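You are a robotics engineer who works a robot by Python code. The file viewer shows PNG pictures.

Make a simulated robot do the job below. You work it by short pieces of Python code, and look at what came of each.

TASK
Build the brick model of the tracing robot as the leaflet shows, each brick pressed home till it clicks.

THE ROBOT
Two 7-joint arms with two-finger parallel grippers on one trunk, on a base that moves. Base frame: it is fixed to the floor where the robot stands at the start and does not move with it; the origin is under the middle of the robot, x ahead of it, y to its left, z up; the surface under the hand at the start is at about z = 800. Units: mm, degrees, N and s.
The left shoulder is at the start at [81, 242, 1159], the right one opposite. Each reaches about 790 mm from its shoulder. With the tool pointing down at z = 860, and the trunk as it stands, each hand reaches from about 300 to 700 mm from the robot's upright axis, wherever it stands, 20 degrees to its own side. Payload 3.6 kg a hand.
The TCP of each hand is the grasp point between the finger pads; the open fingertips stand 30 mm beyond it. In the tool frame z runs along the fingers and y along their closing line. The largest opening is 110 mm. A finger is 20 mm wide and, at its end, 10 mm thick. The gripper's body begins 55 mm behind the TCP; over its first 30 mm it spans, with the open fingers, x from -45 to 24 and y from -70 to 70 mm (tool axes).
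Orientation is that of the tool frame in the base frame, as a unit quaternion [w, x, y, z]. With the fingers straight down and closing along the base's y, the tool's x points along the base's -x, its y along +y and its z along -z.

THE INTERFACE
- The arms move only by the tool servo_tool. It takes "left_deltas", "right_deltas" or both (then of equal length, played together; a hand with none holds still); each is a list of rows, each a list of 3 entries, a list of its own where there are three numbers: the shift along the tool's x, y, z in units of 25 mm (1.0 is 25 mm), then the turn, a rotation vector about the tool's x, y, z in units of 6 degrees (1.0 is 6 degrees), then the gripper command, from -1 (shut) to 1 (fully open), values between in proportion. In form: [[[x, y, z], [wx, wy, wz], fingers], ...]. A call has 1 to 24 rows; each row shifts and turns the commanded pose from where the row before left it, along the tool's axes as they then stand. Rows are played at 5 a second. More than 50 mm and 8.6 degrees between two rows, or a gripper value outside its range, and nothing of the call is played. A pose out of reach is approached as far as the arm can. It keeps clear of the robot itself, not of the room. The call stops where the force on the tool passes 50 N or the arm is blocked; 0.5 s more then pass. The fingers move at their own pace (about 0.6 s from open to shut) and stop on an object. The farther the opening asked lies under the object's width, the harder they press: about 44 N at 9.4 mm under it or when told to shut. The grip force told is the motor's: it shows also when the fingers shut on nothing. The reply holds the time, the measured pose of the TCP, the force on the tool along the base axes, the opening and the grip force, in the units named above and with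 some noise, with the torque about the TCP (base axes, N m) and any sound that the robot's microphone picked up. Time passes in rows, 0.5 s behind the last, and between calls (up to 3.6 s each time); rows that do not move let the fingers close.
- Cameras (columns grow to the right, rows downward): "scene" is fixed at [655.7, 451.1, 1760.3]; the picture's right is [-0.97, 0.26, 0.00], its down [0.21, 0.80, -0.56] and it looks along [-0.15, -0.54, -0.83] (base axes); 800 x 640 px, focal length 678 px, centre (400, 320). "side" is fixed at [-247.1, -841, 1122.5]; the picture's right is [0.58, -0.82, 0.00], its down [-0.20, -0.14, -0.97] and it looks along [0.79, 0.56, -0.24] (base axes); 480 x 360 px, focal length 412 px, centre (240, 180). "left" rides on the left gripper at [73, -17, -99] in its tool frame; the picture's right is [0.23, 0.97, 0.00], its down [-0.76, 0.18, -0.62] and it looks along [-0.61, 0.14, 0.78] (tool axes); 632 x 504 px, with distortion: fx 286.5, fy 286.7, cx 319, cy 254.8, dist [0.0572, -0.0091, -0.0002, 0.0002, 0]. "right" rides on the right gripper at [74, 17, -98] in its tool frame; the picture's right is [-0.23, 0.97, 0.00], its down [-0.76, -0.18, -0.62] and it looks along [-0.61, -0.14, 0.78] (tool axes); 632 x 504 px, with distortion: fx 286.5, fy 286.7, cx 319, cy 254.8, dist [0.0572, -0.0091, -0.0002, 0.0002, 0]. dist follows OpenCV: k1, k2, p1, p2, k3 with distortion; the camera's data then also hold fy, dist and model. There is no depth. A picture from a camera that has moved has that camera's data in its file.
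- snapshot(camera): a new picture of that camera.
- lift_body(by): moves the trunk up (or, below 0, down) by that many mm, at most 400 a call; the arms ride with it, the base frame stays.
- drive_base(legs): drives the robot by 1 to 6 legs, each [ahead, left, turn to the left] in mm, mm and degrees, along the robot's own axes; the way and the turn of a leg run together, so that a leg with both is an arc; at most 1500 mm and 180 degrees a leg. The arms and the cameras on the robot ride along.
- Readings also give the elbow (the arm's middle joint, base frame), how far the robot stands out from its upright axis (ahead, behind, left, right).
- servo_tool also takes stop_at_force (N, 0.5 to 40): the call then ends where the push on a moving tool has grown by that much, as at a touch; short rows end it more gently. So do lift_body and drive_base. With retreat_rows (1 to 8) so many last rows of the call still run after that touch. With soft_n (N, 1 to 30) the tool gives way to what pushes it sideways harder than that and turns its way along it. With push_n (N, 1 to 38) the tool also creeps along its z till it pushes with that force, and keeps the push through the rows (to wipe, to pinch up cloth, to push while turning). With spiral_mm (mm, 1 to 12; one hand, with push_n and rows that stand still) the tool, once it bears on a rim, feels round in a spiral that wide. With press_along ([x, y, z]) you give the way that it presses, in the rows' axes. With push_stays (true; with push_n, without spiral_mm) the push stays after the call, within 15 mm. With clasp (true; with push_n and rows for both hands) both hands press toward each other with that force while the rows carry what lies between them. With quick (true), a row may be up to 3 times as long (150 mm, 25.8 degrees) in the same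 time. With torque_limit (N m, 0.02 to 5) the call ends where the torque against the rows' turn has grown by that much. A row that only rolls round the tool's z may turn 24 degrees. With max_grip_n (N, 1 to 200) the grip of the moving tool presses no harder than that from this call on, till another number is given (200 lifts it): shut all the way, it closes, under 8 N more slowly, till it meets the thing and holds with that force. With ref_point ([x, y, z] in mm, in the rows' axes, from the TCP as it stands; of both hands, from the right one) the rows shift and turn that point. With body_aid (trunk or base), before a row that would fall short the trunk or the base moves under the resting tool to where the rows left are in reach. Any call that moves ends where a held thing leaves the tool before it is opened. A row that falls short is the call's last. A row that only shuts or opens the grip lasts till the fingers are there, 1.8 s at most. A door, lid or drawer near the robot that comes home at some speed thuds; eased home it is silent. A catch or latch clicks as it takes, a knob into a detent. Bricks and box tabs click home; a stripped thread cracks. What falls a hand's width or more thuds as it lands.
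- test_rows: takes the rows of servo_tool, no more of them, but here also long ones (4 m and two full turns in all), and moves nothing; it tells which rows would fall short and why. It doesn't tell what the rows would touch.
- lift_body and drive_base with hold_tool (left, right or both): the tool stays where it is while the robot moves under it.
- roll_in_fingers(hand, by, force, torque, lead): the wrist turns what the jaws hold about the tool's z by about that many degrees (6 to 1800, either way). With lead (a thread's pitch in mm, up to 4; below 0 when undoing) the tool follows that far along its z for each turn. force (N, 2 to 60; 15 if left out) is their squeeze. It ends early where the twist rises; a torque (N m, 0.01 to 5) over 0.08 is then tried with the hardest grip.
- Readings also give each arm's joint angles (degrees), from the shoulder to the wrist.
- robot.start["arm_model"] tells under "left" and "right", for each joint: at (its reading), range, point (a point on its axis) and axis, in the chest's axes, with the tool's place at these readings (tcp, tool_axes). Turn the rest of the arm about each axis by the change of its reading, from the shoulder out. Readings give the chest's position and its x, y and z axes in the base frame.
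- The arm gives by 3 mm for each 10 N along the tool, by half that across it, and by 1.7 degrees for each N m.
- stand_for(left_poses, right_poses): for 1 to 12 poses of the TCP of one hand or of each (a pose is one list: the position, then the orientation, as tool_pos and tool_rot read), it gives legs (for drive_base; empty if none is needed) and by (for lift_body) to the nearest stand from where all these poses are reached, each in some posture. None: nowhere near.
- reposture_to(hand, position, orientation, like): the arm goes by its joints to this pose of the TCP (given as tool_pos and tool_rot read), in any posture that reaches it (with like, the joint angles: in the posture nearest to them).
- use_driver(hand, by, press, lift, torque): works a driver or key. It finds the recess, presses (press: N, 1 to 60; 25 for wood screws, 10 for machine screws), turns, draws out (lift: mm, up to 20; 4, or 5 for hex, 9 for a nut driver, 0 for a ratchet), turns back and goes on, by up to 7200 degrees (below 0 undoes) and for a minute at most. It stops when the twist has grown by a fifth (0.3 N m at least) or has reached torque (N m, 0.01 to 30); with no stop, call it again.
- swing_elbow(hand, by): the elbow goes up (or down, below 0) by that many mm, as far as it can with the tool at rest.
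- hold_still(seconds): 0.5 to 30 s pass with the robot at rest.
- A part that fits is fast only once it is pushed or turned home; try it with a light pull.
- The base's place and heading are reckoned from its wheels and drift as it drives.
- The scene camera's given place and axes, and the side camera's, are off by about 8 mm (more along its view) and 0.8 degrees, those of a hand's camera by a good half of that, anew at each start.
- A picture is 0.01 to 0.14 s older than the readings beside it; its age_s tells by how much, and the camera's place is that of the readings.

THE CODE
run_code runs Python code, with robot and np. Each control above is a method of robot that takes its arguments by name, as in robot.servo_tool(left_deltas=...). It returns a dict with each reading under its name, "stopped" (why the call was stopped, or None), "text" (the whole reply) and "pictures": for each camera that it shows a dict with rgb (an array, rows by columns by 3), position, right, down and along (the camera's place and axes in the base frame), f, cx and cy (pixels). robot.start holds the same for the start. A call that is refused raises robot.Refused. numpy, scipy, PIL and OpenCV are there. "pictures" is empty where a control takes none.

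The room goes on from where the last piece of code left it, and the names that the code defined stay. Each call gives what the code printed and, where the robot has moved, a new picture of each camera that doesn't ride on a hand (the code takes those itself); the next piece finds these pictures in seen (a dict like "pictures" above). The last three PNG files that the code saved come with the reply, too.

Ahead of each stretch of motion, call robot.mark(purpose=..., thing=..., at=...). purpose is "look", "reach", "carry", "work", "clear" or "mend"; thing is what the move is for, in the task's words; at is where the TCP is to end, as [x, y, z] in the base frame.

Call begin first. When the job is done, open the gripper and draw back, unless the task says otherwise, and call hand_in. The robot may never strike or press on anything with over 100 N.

Request:
begin()

```text
The code runs in /workdir/runs/start0.
clock: 0.0
left_tool_pos: [347.3, -34.4, 1114.8]
left_tool_rot: [0.0, 0.0, 1.0, 0.001]
left_contact_force: [0.3, -0.1, 0.0]
left_wrist_torque: [0.01, 0.0, -0.01]
left_opening: 110.2
left_gripper_force: 0.0
left_joint angles: [128.5, 7.9, -89.8, 105.7, -94.4, 104.6, -115.9]
left_elbow: [358.1, 256.3, 1310.6]
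right_tool_pos: [368.6, -434.2, 1063.3]
right_tool_rot: [0.0, -0.001, 1.0, -0.001]
right_contact_force: [1.0, 0.1, 0.2]
right_wrist_torque: [-0.01, -0.01, 0.0]
right_opening: 110.0
right_gripper_force: 0.0
right_joint angles: [62.8, 86.9, -32.8, 118.3, 151.7, -139.4, 85.2]
right_elbow: [118.9, -549.5, 1157.8]
trunk travel left (down, up): [-275.0, 488.0]
robot x, y, heading: [1.1, -0.7, 0.2]
stands out: [429.0, 279.0, 312.0, 618.0]
chest position: [61.1, -0.1, 1161.3]
chest axes: [[0.9852, 0.0, -0.1712], [0.0, 1.0, 0.0002], [0.1712, -0.0002, 0.9852]]
at 0 s; pictures: scene, side
```

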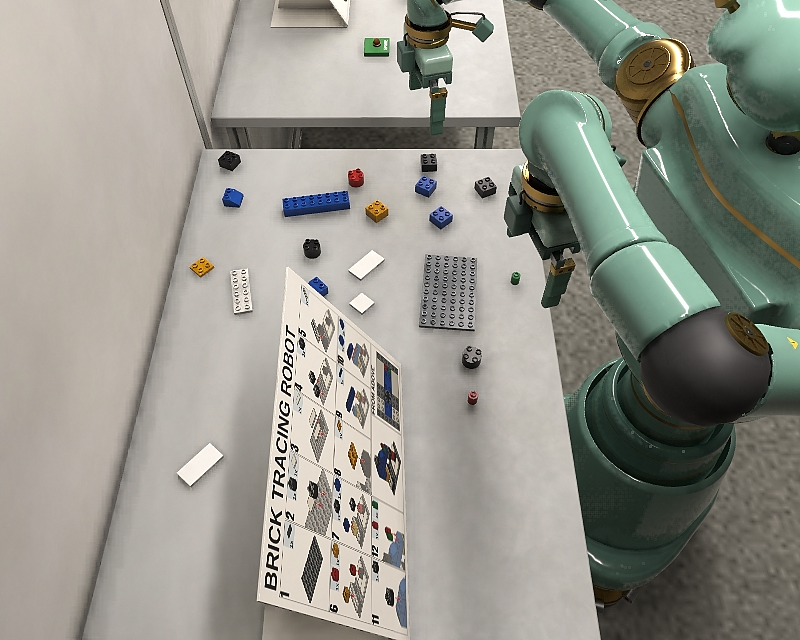

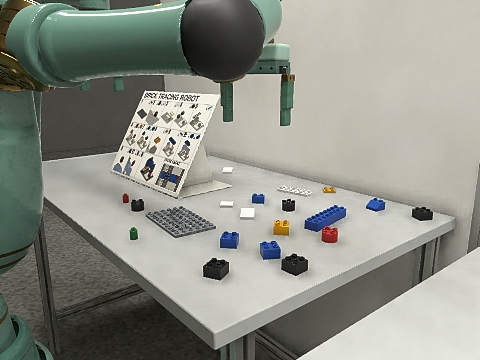

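```python
from PIL import Image
import cv2, json
print(robot.start.keys())
print(robot.start['pictures'].keys())
P={}
for c in ['scene','side','left','right']:
    r=robot.snapshot(camera=c)
    p=r['pictures'][c]; P[c]=p
    print(c,{k:v for k,v in p.items() if k!='rgb'})
    Image.fromarray(p['rgb']).save(f'{c}0.png')
print(robot.start['arm_model'])
import os; print(os.getcwd(), os.listdir('.'))
```

```text
dict_keys(['stopped', 'text', 'clock', 'left_tool_pos', 'left_tool_rot', 'left_contact_force', 'left_wrist_torque', 'left_opening', 'left_gripper_force', 'left_joint angles', 'left_elbow', 'right_tool_pos', 'right_tool_rot', 'right_contact_force', 'right_wrist_torque', 'right_opening', 'right_gripper_force', 'right_joint angles', 'right_elbow', 'trunk travel left (down, up)', 'robot x, y, heading', 'stands out', 'chest position', 'chest axes', 'pictures', 'arm_model'])
dict_keys(['scene', 'right', 'left', 'side'])
scene {'position': array([ 655.7,  451.1, 1760.3]), 'right': array([-0.9658,  0.2591,  0.    ]), 'down': array([ 0.2147,  0.8003, -0.5598]), 'along': array([-0.1451, -0.5407, -0.8286]), 'f': 677.9, 'cx': 400.0, 'cy': 320.0, 'age_s': 0.091}
side {'position': array([-247.1, -841. , 1122.5]), 'right': array([ 0.576 , -0.8175,  0.    ]), 'down': array([-0.198 , -0.1395, -0.9702]), 'along': array([ 0.7931,  0.5588, -0.2423]), 'f': 412.1, 'cx': 240.0, 'cy': 180.0, 'age_s': 0.112}
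left {'position': array([ 273.1,  -51.6, 1214.1]), 'right': array([-2.266e-01,  9.740e-01,  5.000e-04]), 'down': array([0.7616, 0.1768, 0.6234]), 'along': array([ 0.6071,  0.1417, -0.7819]), 'f': 286.5, 'cx': 319.0, 'cy': 254.8, 'fy': 286.7, 'dist': array([ 0.0572, -0.0091, -0.0002,  0.0002,  0.    ]), 'model': 'radial', 'age_s': 0.013}
right {'position': array([ 292.5, -416.1, 1162. ]), 'right': array([ 0.2258,  0.9742, -0.0012]), 'down': array([ 0.7621, -0.1758,  0.6232]), 'along': array([ 0.6069, -0.1415, -0.7822]), 'f': 286.5, 'cx': 319.0, 'cy': 254.8, 'fy': 286.7, 'dist': array([ 0.0572, -0.0091, -0.0002,  0.0002,  0.    ]), 'model': 'radial', 'age_s': 0.035}
{'left': {'at': [128.5, 7.9, -89.78, 105.69, -94.4, 104.56, -115.94], 'range': [[-66.0, 170.0], [-23.0, 147.0], [-147.0, 147.0], [2.0, 144.0], [-164.0, 164.0], [-164.0, 164.0], [-172.0, 172.0]], 'point': [[19.4, 173.9, 0.2], [19.4, 242.0, 0.1], [91.9, 254.9, 57.9], [264.2, 256.0, 195.2], [276.8, 160.8, 205.8], [255.6, -33.3, 189.9], [265.1, -33.3, 135.7]], 'axis': [[0.0, -1.0, 0.0002], [-0.6229, 0.0002, 0.7823], [-0.7749, -0.1376, -0.6169], [0.6233, -0.0041, -0.782], [0.1083, 0.9908, 0.0812], [0.6814, 0.379, 0.6261], [-0.1714, 0.0003, 0.9852]], 'slides': [False, False, False, False, False, False, False], 'tcp': [288.2, -33.3, 2.7], 'tool_axes': [[-0.9852, -0.0002, -0.1714], [-0.0001, 1.0, -0.0003], [0.1714, -0.0003, -0.9852]]}, 'right': {'at': [62.79, 86.94, -32.81, 118.3, 151.69, -139.44, 85.21], 'range': [[-66.0, 170.0], [-23.0, 147.0], [-147.0, 147.0], [2.0, 144.0], [-164.0, 164.0], [-164.0, 164.0], [-172.0, 172.0]], 'point': [[19.4, -173.4, 0.2], [19.4, -241.5, 0.2], [23.8, -334.9, -2.0], [59.4, -552.2, 7.3], [140.8, -531.4, 55.3], [285.6, -433.7, 143.8], [295.0, -433.8, 89.6]], 'axis': [[0.0, -1.0, 0.0002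], [-0.4568, -0.0002, -0.8896], [0.0475, -0.9986, -0.0242], [-0.499, -0.0447, 0.8654], [0.7393, 0.499, 0.452], [0.9359, -0.0718, -0.345], [0.1712, -0.0014, -0.9852]], 'slides': [False, False, False, False, False, False, False], 'tcp': [318.1, -433.9, -43.4], 'tool_axes': [[-0.9852, -0.0014, -0.1712], [-0.0011, 1.0, -0.0016], [0.1712, -0.0014, -0.9852]]}}
/workdir/runs/start0 ['now.json', '.link', 'left0.png', '.new', '.mark', 'side0.png', '.shown', 'right0.png', 'scene0.png', 'printed.txt', 'pics']
at 0 s; pictures: side0.png, left0.png, right0.png
```

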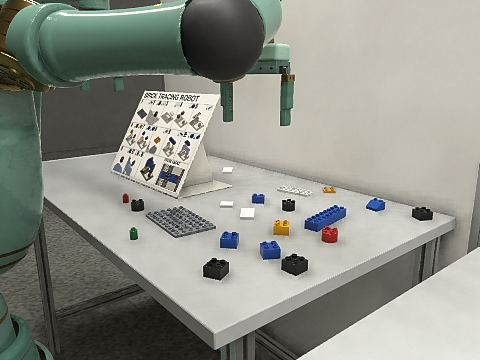

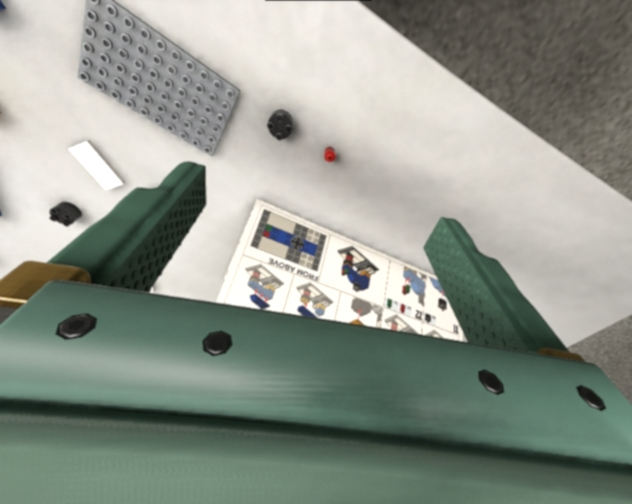

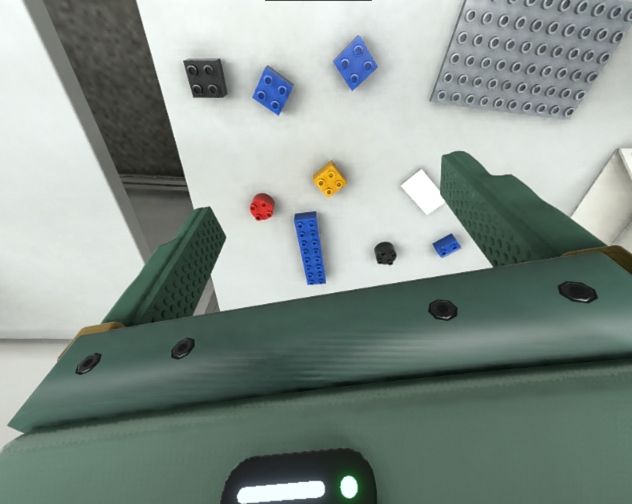

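```python
def avg(c,n=6):
    acc=None
    for i in range(n):
        p=robot.snapshot(camera=c)['pictures'][c]
        acc=p['rgb'].astype(np.float32) if acc is None else acc+p['rgb']
    q=dict(p); q['rgb']=np.clip(acc/n,0,255).astype(np.uint8); return q
S=avg('scene'); SD=avg('side')
src=np.float32([[257,602],[288,267],[403,361],[409,645]])
dst=np.float32([[0,0],[1500,0],[1500,1100],[0,1100]])
H=cv2.getPerspectiveTransform(src,dst)
w=cv2.warpPerspective(S['rgb'],H,(1500,1100),flags=cv2.INTER_CUBIC)
Image.fromarray(w).save('leaf.png')
Image.fromarray(cv2.resize(S['rgb'][130:430,170:560],None,fx=4,fy=4,interpolation=cv2.INTER_CUBIC)).save('sc_crop.png')
Image.fromarray(cv2.resize(SD['rgb'][80:300,100:450],None,fx=4,fy=4,interpolation=cv2.INTER_CUBIC)).save('sd_crop.png')
```

```text
at 0 s; pictures: leaf.png, sc_crop.png, sd_crop.png
```

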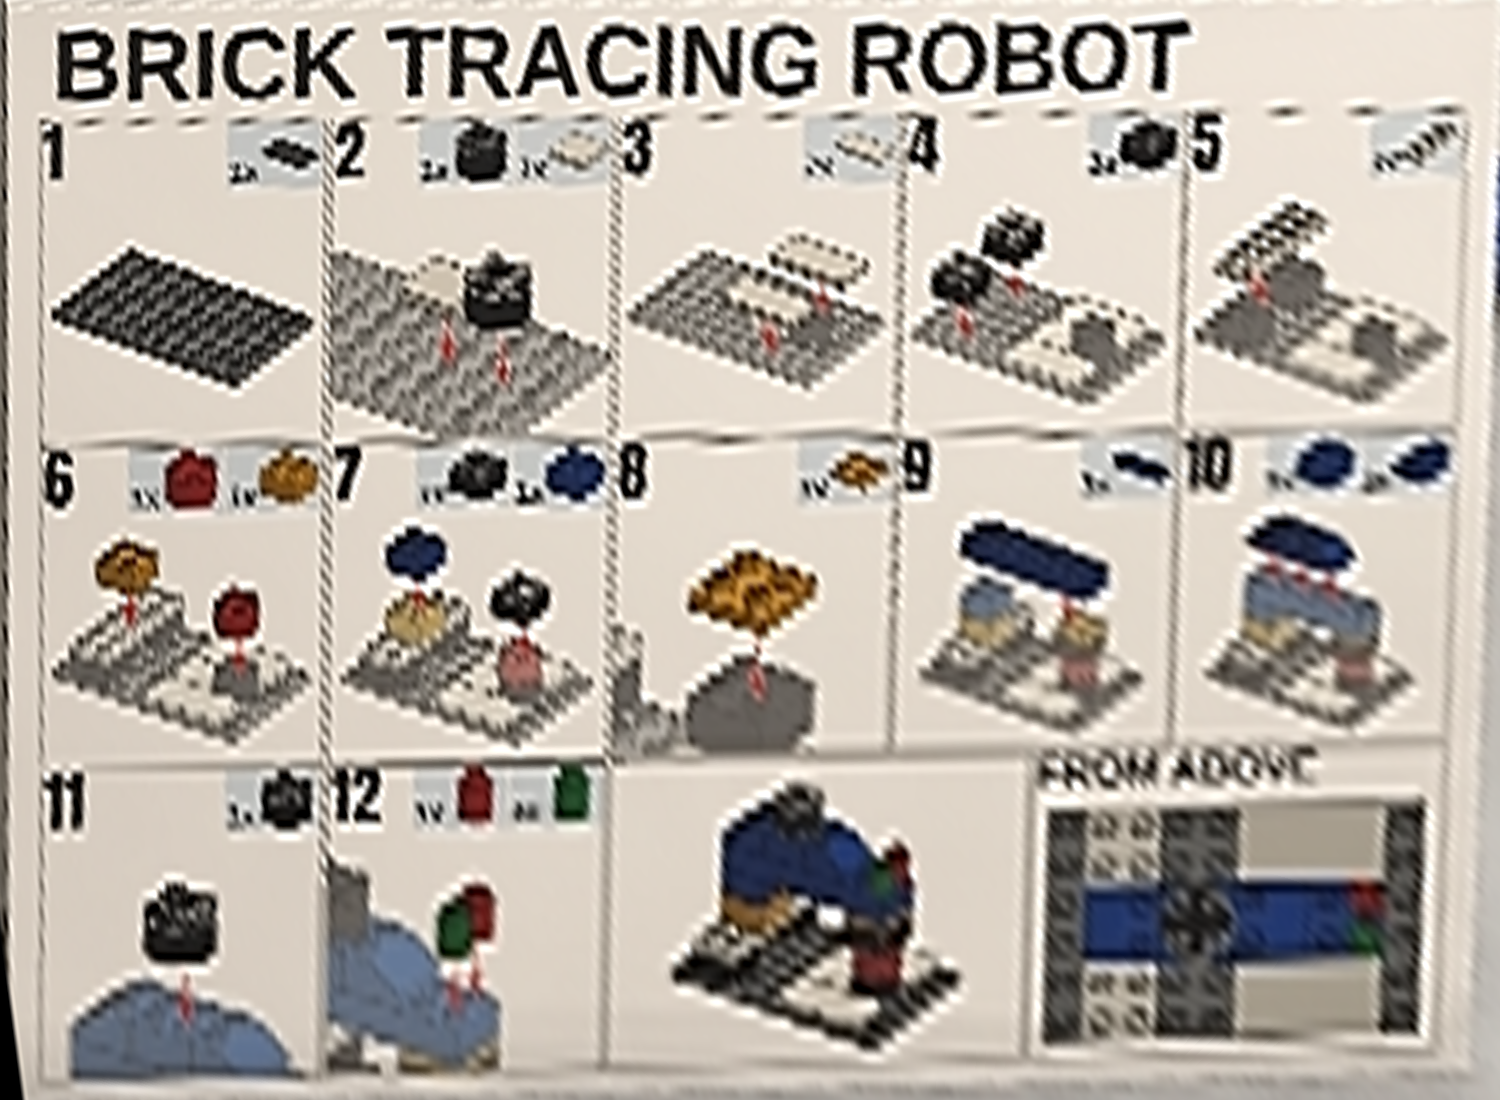

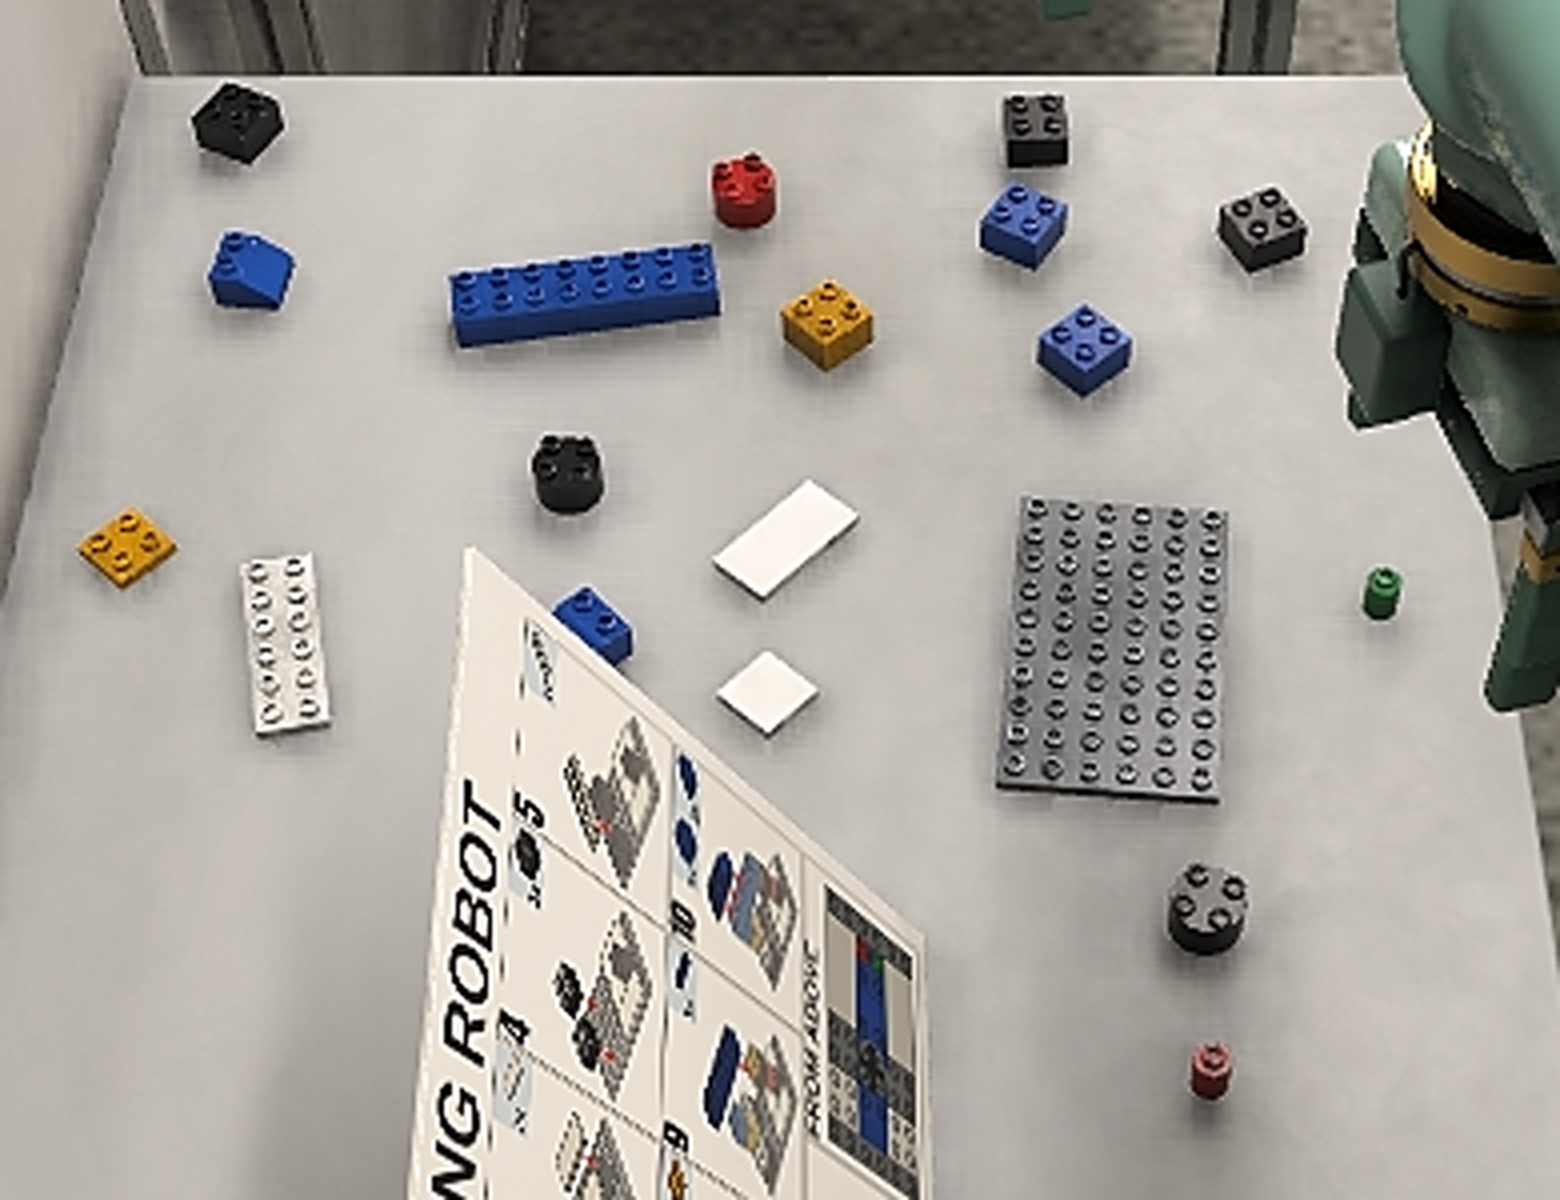

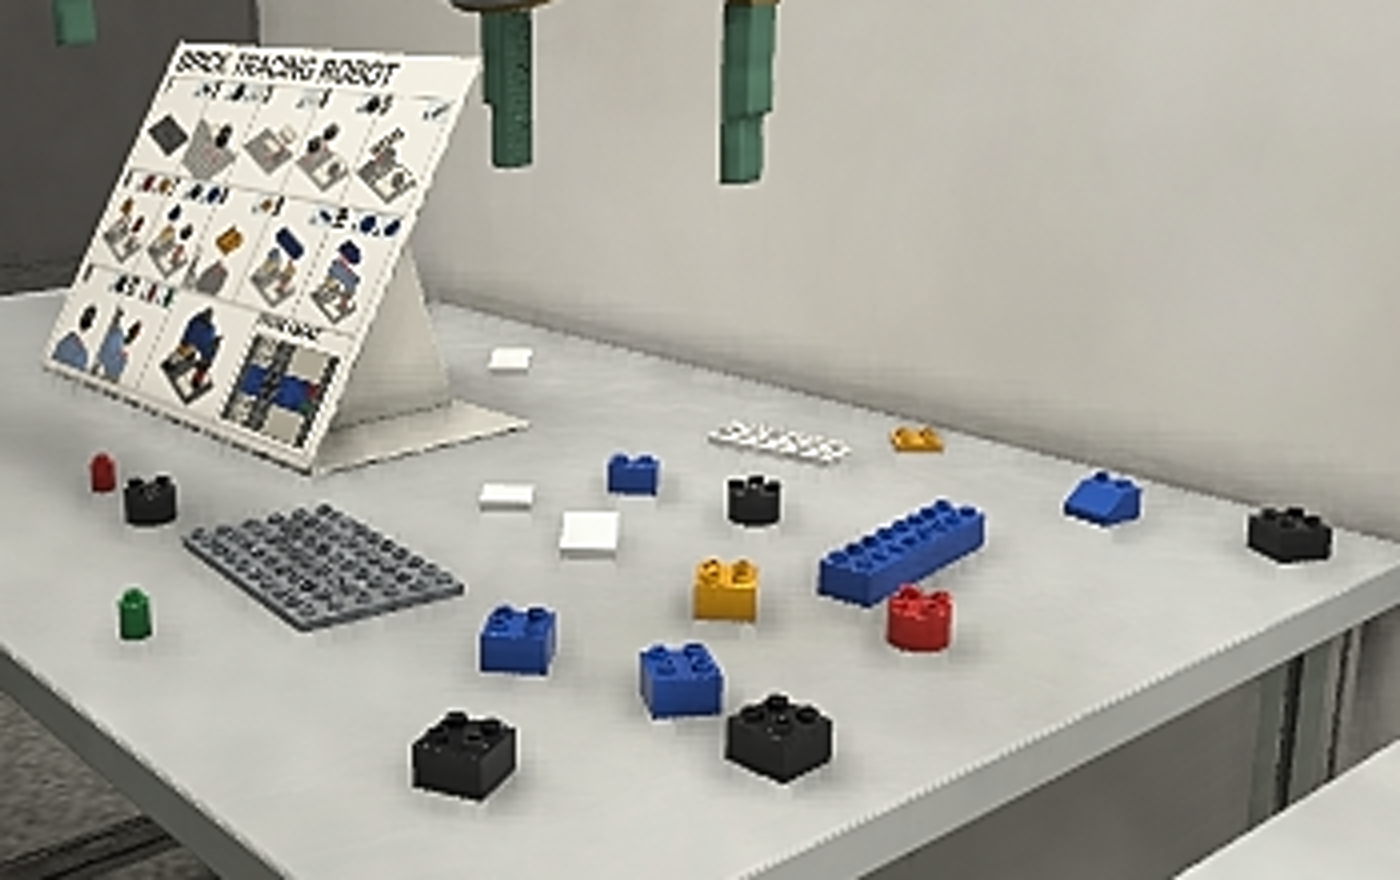

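```python
from scipy.spatial.transform import Rotation as Rot
def camR(p): return np.array([p['right'],p['down'],p['along']],float)
def Kof(p): return np.array([[p['f'],0,p['cx']],[0,p.get('fy',p['f']),p['cy']],[0,0,1.]])
def Dof(p): return np.array(p.get('dist',np.zeros(5)),float)
def ray(p,uv):
    uv=np.array(uv,float).reshape(-1,1,2)
    n=cv2.undistortPoints(uv,Kof(p),Dof(p)).reshape(-1,2)
    d=np.c_[n,np.ones(len(n))]@camR(p)
    return d/np.linalg.norm(d,axis=1,keepdims=True)
def unproj(p,uv,z):
    d=ray(p,uv); o=np.array(p['position'],float)
    X=o+d*((z-o[2])/d[:,2])[:,None]
    return X[0] if np.ndim(uv)==1 else X
def proj(p,X):
    X=np.array(X,float); one=X.ndim==1
    c=(X.reshape(-1,3)-p['position'])@camR(p).T
    uv,_=cv2.projectPoints(c,np.zeros(3),np.zeros(3),Kof(p),Dof(p))
    uv=uv.reshape(-1,2); return uv[0] if one else uv
def tri(obs):
    A=np.zeros((3,3));b=np.zeros(3)
    for p,uv in obs:
        d=ray(p,uv)[0];M=np.eye(3)-np.outer(d,d);A+=M;b+=M@p['position']
    X=np.linalg.solve(A,b)
    return X,[np.round(proj(p,X)-uv,1) for p,uv in obs]
np.set_printoptions(suppress=True,precision=1,linewidth=160)
sc=lambda u,v:(170+(u+.5)/4-.5,130+(v+.5)/4-.5)
items={'blkA':(238,112,819),'slope':(250,260,815),'red':(743,180,819),'blkB':(1036,118,819),'blueA':(1023,215,819),'blkC':(1262,218,819),'blueB':(1085,338,819),'org':(827,313,819),'long':(585,282,819),'blkR1':(568,462,819),'orgP':(127,546,806),'wplate':(284,644,806),'tile24a':(786,538,806),'tile22':(767,690,806),'blue?':(596,612,819),'green':(1383,578,819),'blkR2':(1207,900,819),'red1':(1212,1058,819)}
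for k,(u,v,z) in items.items(): print(k,unproj(S,sc(u,v),z))
print('tile24b',unproj(S,(200,464),806))
for uv in [(1022,497),(1229,512),(1219,792),(997,781)]: print('plate',unproj(S,sc(*uv),806))
for uv in [(450,272),(712,243)]: print('long',unproj(S,sc(*uv),819))
sd=lambda u,v:(100+(u+.5)/4-.5,80+(v+.5)/4-.5)
print(tri([(S,(288,267)),(SD,sd(482,57))]))
print(tri([(S,(257,602)),(SD,sd(181,42))]))
print(tri([(S,(402,363)),(SD,sd(313,472))]))
print(unproj(SD,sd(42,366),800))
print(tri([(S,sc(1229,512)),(SD,sd(303,625))]))
print(tri([(S,sc(1022,497)),(SD,sd(463,587))]))
for uv in [(203,149),(515,149),(85,638),(600,638)]: print('table',unproj(S,uv,800))
```

```text
blkA [ 719.3 -630.1  819. ]
slope [ 726.6 -530.5  815. ]
red [ 486.2 -517.9  819. ]
blkB [ 335.3 -522.6  819. ]
blueA [ 360.4 -459.3  819. ]
blkC [ 249.2 -427.4  819. ]
blueB [ 354.9 -374.5  819. ]
org [ 467.8 -421.3  819. ]
long [ 574.1 -470.5  819. ]
blkR1 [ 603.  -362.7  819. ]
orgP [ 802.7 -376.8  806. ]
wplate [ 741.9 -303.8  806. ]
tile24a [ 516.  -304.6  806. ]
tile22 [ 543.4 -225.   806. ]
blue? [ 607.3 -275.7  819. ]
green [ 270.  -204.5  819. ]
blkR2 [396.7 -67.8 819. ]
red1 [417.6   1.  819. ]
tile24b [842.5   0.8 806. ]
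plate [ 406.8 -300.   806. ]
plate [ 318.8 -267.2  806. ]
plate [ 371.5 -124.1  806. ]
plate [ 460.3 -153.7  806. ]
long [ 635.1 -493.7  819. ]
long [ 510.2 -480.   819. ]
(array([ 658.9, -125.8, 1072.6]), [array([-5.4, -5.5]), array([-3.,  2.])])
(array([ 755.8,  277.6, 1076.8]), [array([-5.8, -3.5]), array([-1.8,  0.5])])
(array([513.2, -93.7, 808.9]), [array([-4.2, -2.5]), array([-2.9,  0.9])])
[649.9 352.6 800. ]
(array([ 321.7, -272.1,  804.8]), [array([-2.4, -1.3]), array([-2.4,  0.7])])
(array([ 410. , -305.9,  805.1]), [array([-2.6, -1.8]), array([-2.4,  1. ])])
table [ 769.4 -691.5  800. ]
table [ 148.4 -524.9  800. ]
table [1011.6  199.7  800. ]
table [365.9 372.9 800. ]
at 0 s; pictures: none, as the robot has not moved
```

```python
L0=avg('left'); R0=avg('right')
def undist(p,scale=1):
    return cv2.undistort(p['rgb'],Kof(p),Dof(p))
im=L0['rgb'][185:350,210:470]
im=cv2.resize(im,None,fx=6,fy=6,interpolation=cv2.INTER_CUBIC)[::-1,::-1]
Image.fromarray(im).save('l0c.png')
def Rdown(yaw): return Rot.from_euler('z',yaw,degrees=True).as_matrix()@np.diag([-1.,1,-1])
def quat(R):
    q=Rot.from_matrix(R).as_quat(); return [float(q[3]),float(q[0]),float(q[1]),float(q[2])]
def pose(p,R): return [float(x) for x in p]+quat(R)
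import time
for name,pp,yaw in [('orgP',(803,-377,832),-30),('blkA',(719,-630,836),-40),('tile24b',(842,1,832),0),('plate',(390,-210,850),-20),('wplate',(742,-304,832),-20)]:
    t=time.time()
    try:
        r=robot.stand_for(right_poses=[pose(pp,Rdown(yaw))]); print(name,r,time.time()-t)
    except Exception as e: print(name,e)
r=robot.stand_for(left_poses=[pose((842,1,832),Rdown(0))]); print(r)
```

```text
orgP {'stopped': None, 'text': 'legs: [[150.0, 0.0, 0.0], [0.0, 0.0, 30.0]]\nby: 0.0', 'legs': [[150.0, 0.0, 0.0], [0.0, 0.0, 30.0]], 'by': 0.0, 'pictures': {}} 0.871345043182373
blkA {'stopped': None, 'text': 'legs: [[75.0, -225.0, 0.0], [0.0, 0.0, 30.0]]\nby: 0.0', 'legs': [[75.0, -225.0, 0.0], [0.0, 0.0, 30.0]], 'by': 0.0, 'pictures': {}} 0.7882051467895508
tile24b {'stopped': None, 'text': 'legs: [[225.0, 225.0, 0.0], [0.0, 0.0, 15.0]]\nby: 0.0', 'legs': [[225.0, 225.0, 0.0], [0.0, 0.0, 15.0]], 'by': 0.0, 'pictures': {}} 0.8452434539794922
plate {'stopped': None, 'text': 'legs: []\nby: 0.0', 'legs': [], 'by': 0.0, 'pictures': {}} 0.4346773624420166
wplate {'stopped': None, 'text': 'legs: [[150.0, 0.0, 0.0], [0.0, 0.0, 15.0]]\nby: 0.0', 'legs': [[150.0, 0.0, 0.0], [0.0, 0.0, 15.0]], 'by': 0.0, 'pictures': {}} 0.9467575550079346
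{'stopped': None, 'text': 'legs: [[150.0, 0.0, 0.0], [0.0, 0.0, -60.0]]\nby: 0.0', 'legs': [[150.0, 0.0, 0.0], [0.0, 0.0, -60.0]], 'by': 0.0, 'pictures': {}}
at 0 s; pictures: scene, side, l0c.png
```

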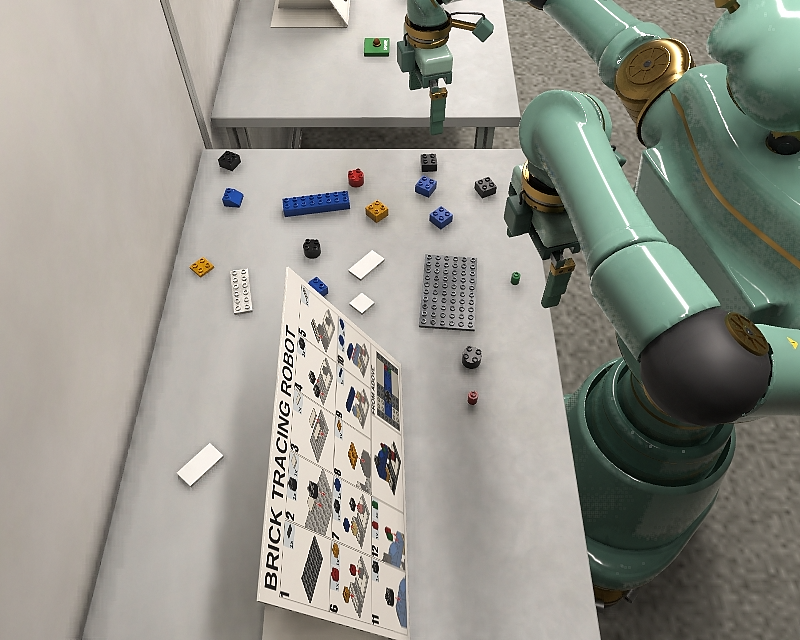

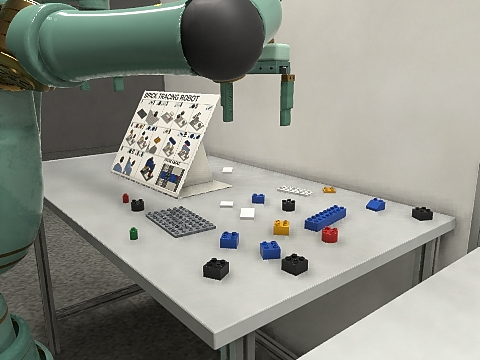

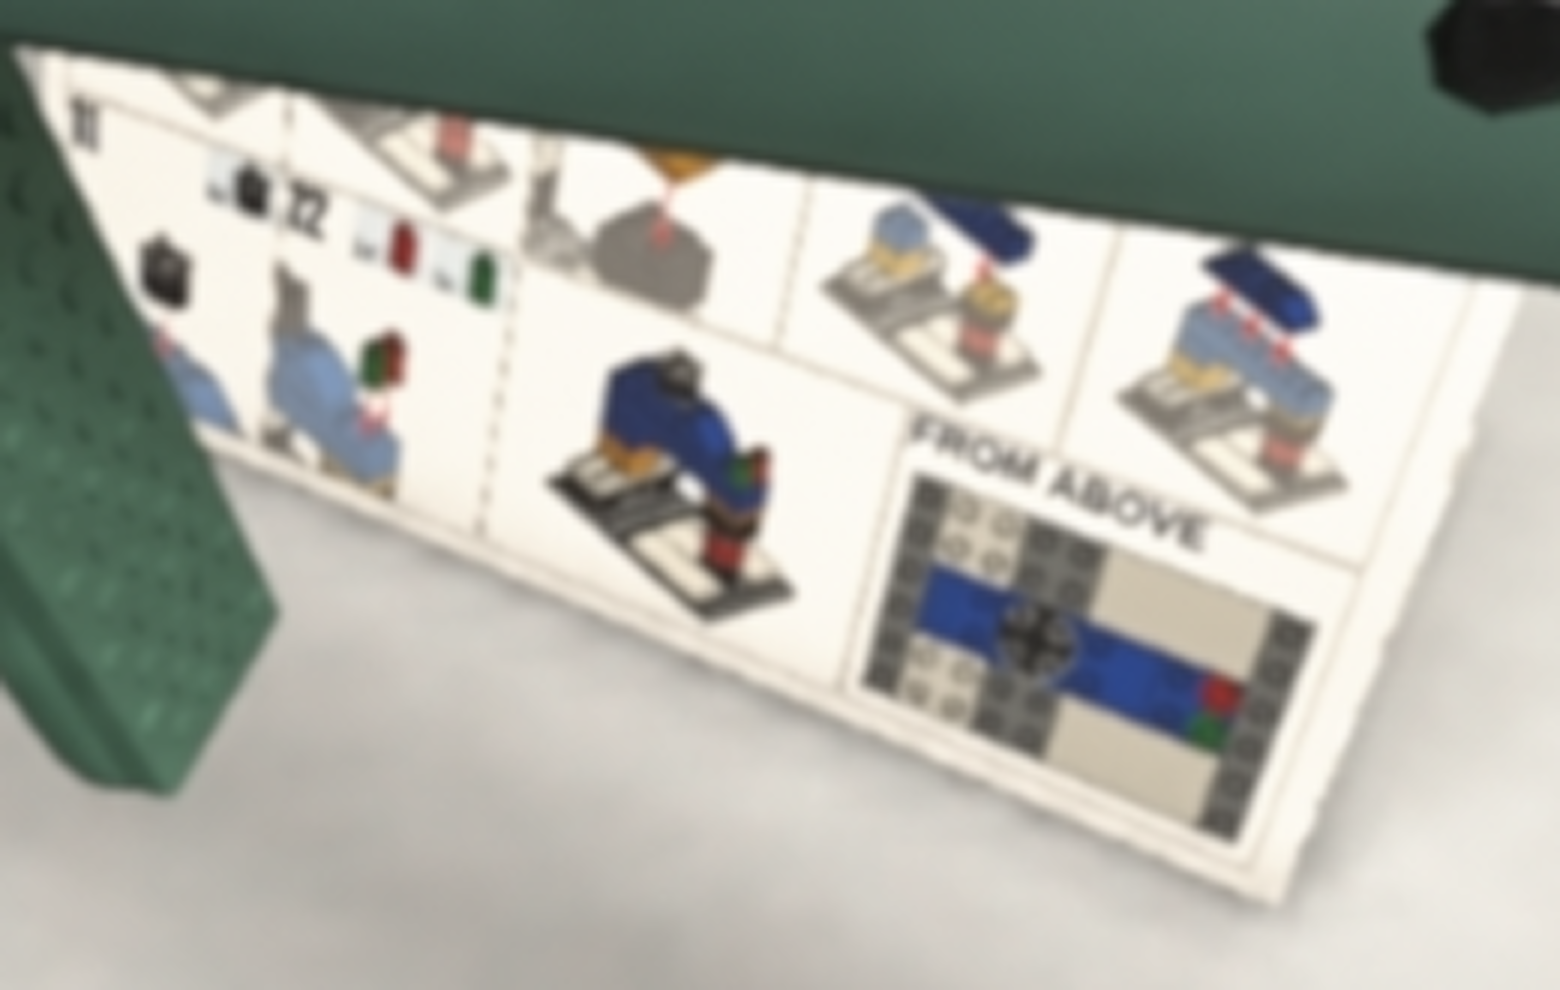

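```python
AM=robot.start['arm_model']
def Rq(q): return Rot.from_quat([q[1],q[2],q[3],q[0]]).as_matrix()
ST={k:v for k,v in robot.start.items() if k not in('pictures','arm_model')}
def upd(r):
    for k,v in r.items():
        if k not in('pictures',): ST[k]=v
    return r
def cur(h): return np.array(ST[h+'_tool_pos'],float),Rq(ST[h+'_tool_rot'])
def fk(h,q):
    m=AM[h]; R=np.eye(3); t=np.zeros(3); pts=[]
    for i in range(7):
        a=np.array(m['axis'][i]);a/=np.linalg.norm(a);p=np.array(m['point'][i])
        pts.append(R@p+t)
        Ri=Rot.from_rotvec(a*np.radians(q[i]-m['at'][i])).as_matrix()
        t=R@(p-Ri@p)+t; R=R@Ri
    return R@np.array(m['tcp'])+t, R@np.array(m['tool_axes']).T, np.array(pts)
def chest(): return np.array(ST['chest position']),np.array(ST['chest axes']).T
for h in('left','right'):
    p,R,pts=fk(h,ST[h+'_joint angles']);c,C=chest();print(C@p+c,pts@C.T+c, C@R)
def rows_from(p0,R0,poses,grips):
    rows=[];p,R=p0,R0
    for (p1,R1),g in zip(poses,grips):
        rows.append([[float(x) for x in R.T@(p1-p)/25],[float(x) for x in np.degrees(Rot.from_matrix(R.T@R1).as_rotvec())/6],float(g)])
        p,R=np.array(p1,float),R1
    return rows
p0,R0_=cur('right')
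for tgt,yaw in [((650,-300,832),0),((700,-300,832),0),((742,-304,832),0),((803,-377,832),0),((719,-630,836),-20),((603,-363,836),-20),((390,-210,840),70),((390,-210,840),-110),((397,-68,836),0),((418,1,836),0),((270,-204,836),-20),((249,-427,836),0)]:
    rows=rows_from(p0,R0_,[(np.array(tgt,float),Rdown(yaw))],[1])
    print(tgt,yaw,robot.test_rows(right_deltas=rows)['text'])
```

```text
[ 345.4  -33.2 1114.5] [[  80.2  173.8 1158.2]
 [  80.2  241.9 1158.1]
 [ 161.6  254.8 1202.7]
 [ 354.8  255.9 1308.4]
 [ 369.   160.7 1316.7]
 [ 345.4  -33.4 1304.5]
 [ 345.5  -33.4 1249.5]] [[-1. -0. -0.]
 [-0.  1.  0.]
 [ 0.  0. -1.]]
[ 367.2 -433.7 1064. ] [[  80.2 -173.5 1158.1]
 [  80.2 -241.6 1158.1]
 [  84.3 -335.  1155.1]
 [ 121.  -552.3 1158.1]
 [ 209.4 -531.5 1191.5]
 [ 367.2 -433.7 1254. ]
 [ 367.2 -433.7 1199. ]] [[-1. -0.  0.]
 [-0.  1. -0.]
 [-0. -0. -1.]]
(650, -300, 832) 0 every row is in reach
(700, -300, 832) 0 right hand would fall short: row 1 (row 1: the arm is stretched; short by 39.0 mm and 0.0 degrees; the last pose is in reach with the trunk moved by -150.0 mm; with body_aid the robot looks for a place from which the rows are in reach)
(742, -304, 832) 0 right hand would fall short: row 1 (row 1: the arm is stretched; short by 86.0 mm and 0.0 degrees; the last pose is in reach with the trunk moved by -150.0 mm; with body_aid the robot looks for a place from which the rows are in reach)
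(803, -377, 832) 0 right hand would fall short: row 1 (row 1: the arm is stretched; short by 162.0 mm and 0.0 degrees; no clear posture reaches the last pose from here; it does with the base 200.0 mm ahead and 0.0 to the left; with body_aid the robot looks for a place from which the rows are in reach)
(719, -630, 836) -20 right hand would fall short: row 1 (row 1: the arm is stretched; short by 167.0 mm and 7.0 degrees; no clear posture reaches the last pose from here; it does with the base 200.0 mm ahead and 0.0 to the left and the trunk moved by -150.0; with body_aid the robot looks for a place from which the rows are in reach)
(603, -363, 836) -20 every row is in reach
(390, -210, 840) 70 every row is in reach
(390, -210, 840) -110 right hand would fall short: row 1 (row 1: joint 3, 7 at its end (1 is at the shoulder); short by 69.0 mm and 24.0 degrees; another posture of the arm reaches the last pose; with body_aid the robot looks for a place from which the rows are in reach)
(397, -68, 836) 0 every row is in reach
(418, 1, 836) 0 every row is in reach
(270, -204, 836) -20 right hand would fall short: row 1 (row 1: joint 4 at its end (1 is at the shoulder); short by 149.0 mm and 9.0 degrees; the last pose is in reach with the trunk moved by 50.0 mm; with body_aid the robot looks for a place from which the rows are in reach)
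(249, -427, 836) 0 every row is in reach
at 0 s; pictures: scene, side
```

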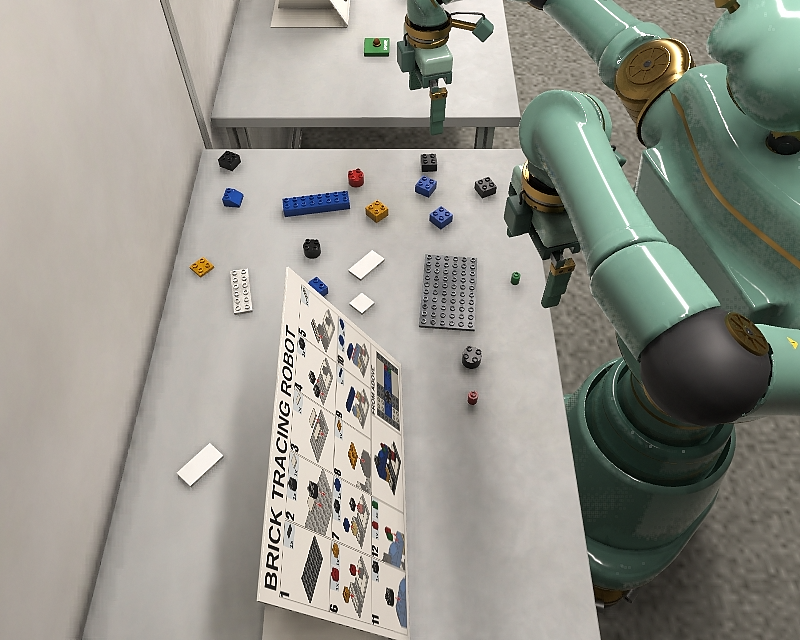

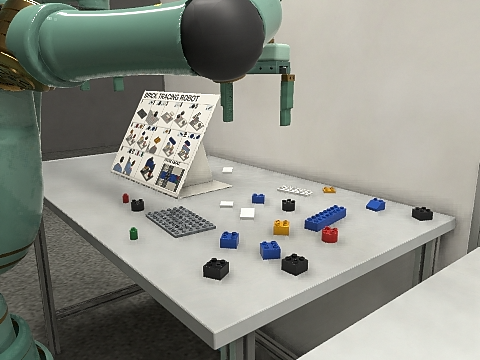

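```python
from scipy.spatial.transform import Slerp
E1=np.array([.966,-.259,0]);E2=np.array([.259,.966,0]);EZ=np.array([0,0,1.])
def T(d,s,z): return E1*d+E2*s+EZ*z
def smooth_path(keys,vmax=40,wmax=7.5,rad=60,nmin=2):
    # keys: list of (p,R); corners rounded; turn spread over the way; eased at both ends
    Pk=[np.array(k[0],float) for k in keys]; n=len(Pk)
    pts=[Pk[0]];us=[0.]
    def seg(a,b,ua,ub,m=30):
        for t in np.linspace(0,1,m+1)[1:]: pts.append(a+(b-a)*t);us.append(ua+(ub-ua)*t)
    last=Pk[0];ul=0.
    for i in range(1,n-1):
        l0=np.linalg.norm(Pk[i]-Pk[i-1])+1e-6;l1=np.linalg.norm(Pk[i+1]-Pk[i])+1e-6
        f0=min(rad/l0,.5);f1=min(rad/l1,.5)
        a=Pk[i]+(Pk[i-1]-Pk[i])*f0;b=Pk[i]+(Pk[i+1]-Pk[i])*f1
        seg(last,a,ul,i-f0)
        for t in np.linspace(0,1,21)[1:]:
            pts.append((1-t)**2*a+2*t*(1-t)*Pk[i]+t*t*b);us.append((1-t)**2*(i-f0)+2*t*(1-t)*i+t*t*(i+f1))
        last=b;ul=i+f1
    seg(last,Pk[-1],ul,n-1)
    pts=np.array(pts);us=np.clip(np.array(us),0,n-1)
    sl=Slerp(np.arange(n),Rot.from_matrix([k[1] for k in keys]));Rs=sl(us)
    dp=np.linalg.norm(np.diff(pts,axis=0),axis=1)/vmax
    dw=np.degrees((Rs[:-1].inv()*Rs[1:]).magnitude())/wmax
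    c=np.r_[0,np.cumsum(np.maximum(dp,dw)+1e-9)];L=c[-1]
    N=max(nmin,int(np.ceil(L)))
    while True:
        w=np.minimum(1,np.minimum(np.arange(N)+1,N-np.arange(N))/2.5)
        if L/w.sum()*w.max()<=1.0: break
        N+=1
    s=np.cumsum(w)/w.sum()*L
    u=np.interp(s,c,us)
    return [(np.array([np.interp(x,c,pts[:,j]) for j in range(3)]),sl(min(uu,n-1)).as_matrix()) for x,uu in zip(s,u)]
GR={'left':1.,'right':1.}
def g_of(mm): return float(np.clip(mm/55.-1,-1,1))
def plan(h,keys,grip=None,start=None,**kw):
    p0,R0=start if start is not None else cur(h)
    ps=smooth_path([(p0,R0)]+list(keys),**kw)
    g=GR[h] if grip is None else grip
    gs=[g]*len(ps) if np.isscalar(g) else g(ps)
    return rows_from(p0,R0,ps,gs)
def yaw_of(R): return np.degrees(np.arctan2(-R[1,0],-R[0,0]))
def brief(r,h):
    p,R=cur(h)
    ex=[l for l in r['text'].split('\n') if not l.startswith(('left_','right_','trunk travel','robot x','stands out','chest','clock'))]
    print(f"t={ST['clock']:.1f} {h} p={np.round(p,1)} yaw={yaw_of(R):.1f} z={np.round(R[:,2]*57.3,1)[:2]} F={ST[h+'_contact_force']} T={ST[h+'_wrist_torque']} open={ST[h+'_opening']} gf={ST[h+'_gripper_force']} stopped={r['stopped']}",ex)
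def play(h,rows,**kw):
    for i in range(0,len(rows),24):
        r=upd(robot.servo_tool(**{h+'_deltas':rows[i:i+24]},**kw)); GR[h]=rows[i:i+24][-1][2]
        brief(r,h)
        if r['stopped']: break
    return r
def test(h,rows): 
    t=robot.test_rows(**{h+'_deltas':rows[:24]})['text']; return f'{len(rows)} rows: '+t
CAM={'left':np.array([73,-17,-99.]),'right':np.array([74,17,-98.])}
a=np.radians(45)
Rl=Rot.from_rotvec(-E2*a).as_matrix()@Rdown(-15-4)
camp=T(430,235,1065)
pl=camp-Rl@CAM['left']
print(pl,Rl[:,2])
nrm=T(-.882,0,.474)
for f in ([0,55,30],[0,-55,30],[-10,65,30],[-10,-65,30],[-45,70,-55],[-45,-70,-55]):
    print(f,(pl+Rl@np.array(f)-T(520,0,805))@nrm)
rows=plan('left',[(pl,Rl)]);print(test('left',rows))
```

```text
[ 597.5   95.4 1047.3] [ 0.7 -0.2 -0.7]
[0, 55, 30] 56.481913508587745
[0, -55, 30] 58.690589321872274
[-10, 65, 30] 53.40327860141235
[-10, -65, 30] 56.01353183529415
[-45, 70, -55] 124.74011407661496
[-45, -70, -55] 127.55115602079532
9 rows: every row is in reach
at 0 s; pictures: scene, side
```

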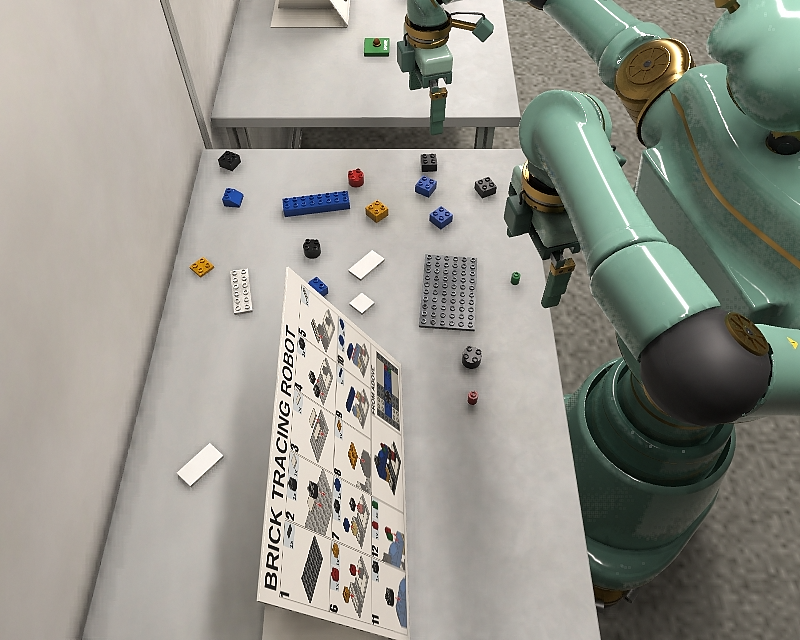

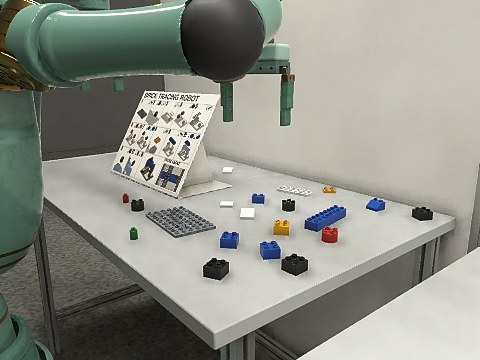

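```python
a=np.radians(46)
Rl=Rot.from_rotvec(-E2*a).as_matrix()@Rdown(-15-8)
camp=T(445,225,1088)
pl=camp-Rl@CAM['left']
for f in ([0,55,30],[0,-55,30],[-10,65,30],[-10,-65,30]):
    print(f,(pl+Rl@np.array(f)-T(520,0,805))@nrm)
rows=plan('left',[(pl,Rl)]);print(test('left',rows))
robot.mark(purpose='look',thing='leaflet',at=[float(x) for x in pl])
r=play('left',rows)
L1=avg('left',8)
Image.fromarray(cv2.resize(L1['rgb'][:330],None,fx=2.5,fy=2.5,interpolation=cv2.INTER_CUBIC)[::-1,::-1]).save('l1.png')
print(r['text'])
```

```text
[0, 55, 30] 53.61276090804267
[0, -55, 30] 57.76766160694216
[-10, 65, 30] 50.54440050152583
[-10, -65, 30] 55.45473769113441
9 rows: every row is in reach
t=2.5 left p=[ 605.9   73.1 1071.2] yaw=-26.4 z=[ 39.9 -11.1] F=[-0.7, -0.1, -0.5] T=[0.02, 0.03, 0.02] open=110.2 gf=0.1 stopped=None ["left joints allow a turn about the tool's z of: [70.0, -330.0]"]
clock: 2.5
left_tool_pos: [605.9, 73.1, 1071.2]
left_tool_rot: [0.392, 0.184, 0.901, -0.027]
left_contact_force: [-0.7, -0.1, -0.5]
left_wrist_torque: [0.02, 0.03, 0.02]
left_opening: 110.2
left_gripper_force: 0.1
left_joint angles: [121.1, 28.8, -108.7, 103.7, -136.6, 66.4, -132.7]
left_elbow: [350.7, 367.7, 1254.4]
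right_tool_pos: [368.8, -434.4, 1063.3]
right_tool_rot: [-0.001, -0.001, 1.0, 0.0]
right_contact_force: [-0.7, 0.2, 0.7]
right_wrist_torque: [0.01, -0.01, 0.01]
right_opening: 110.0
right_gripper_force: 0.1
right_joint angles: [62.8, 86.9, -32.8, 118.2, 151.7, -139.5, 85.3]
right_elbow: [120.4, -552.1, 1158.8]
left joints allow a turn about the tool's z of: [70.0, -330.0]
trunk travel left (down, up): [-275.0, 488.0]
robot x, y, heading: [1.1, -0.7, 0.2]
stands out: [657.0, 279.0, 435.0, 618.0]
chest position: [61.1, 0.0, 1161.3]
chest axes: [[0.9852, 0.0, -0.1712], [0.0, 1.0, 0.0002], [0.1712, -0.0002, 0.9852]]
at 2 s; pictures: scene, side, l1.png
```

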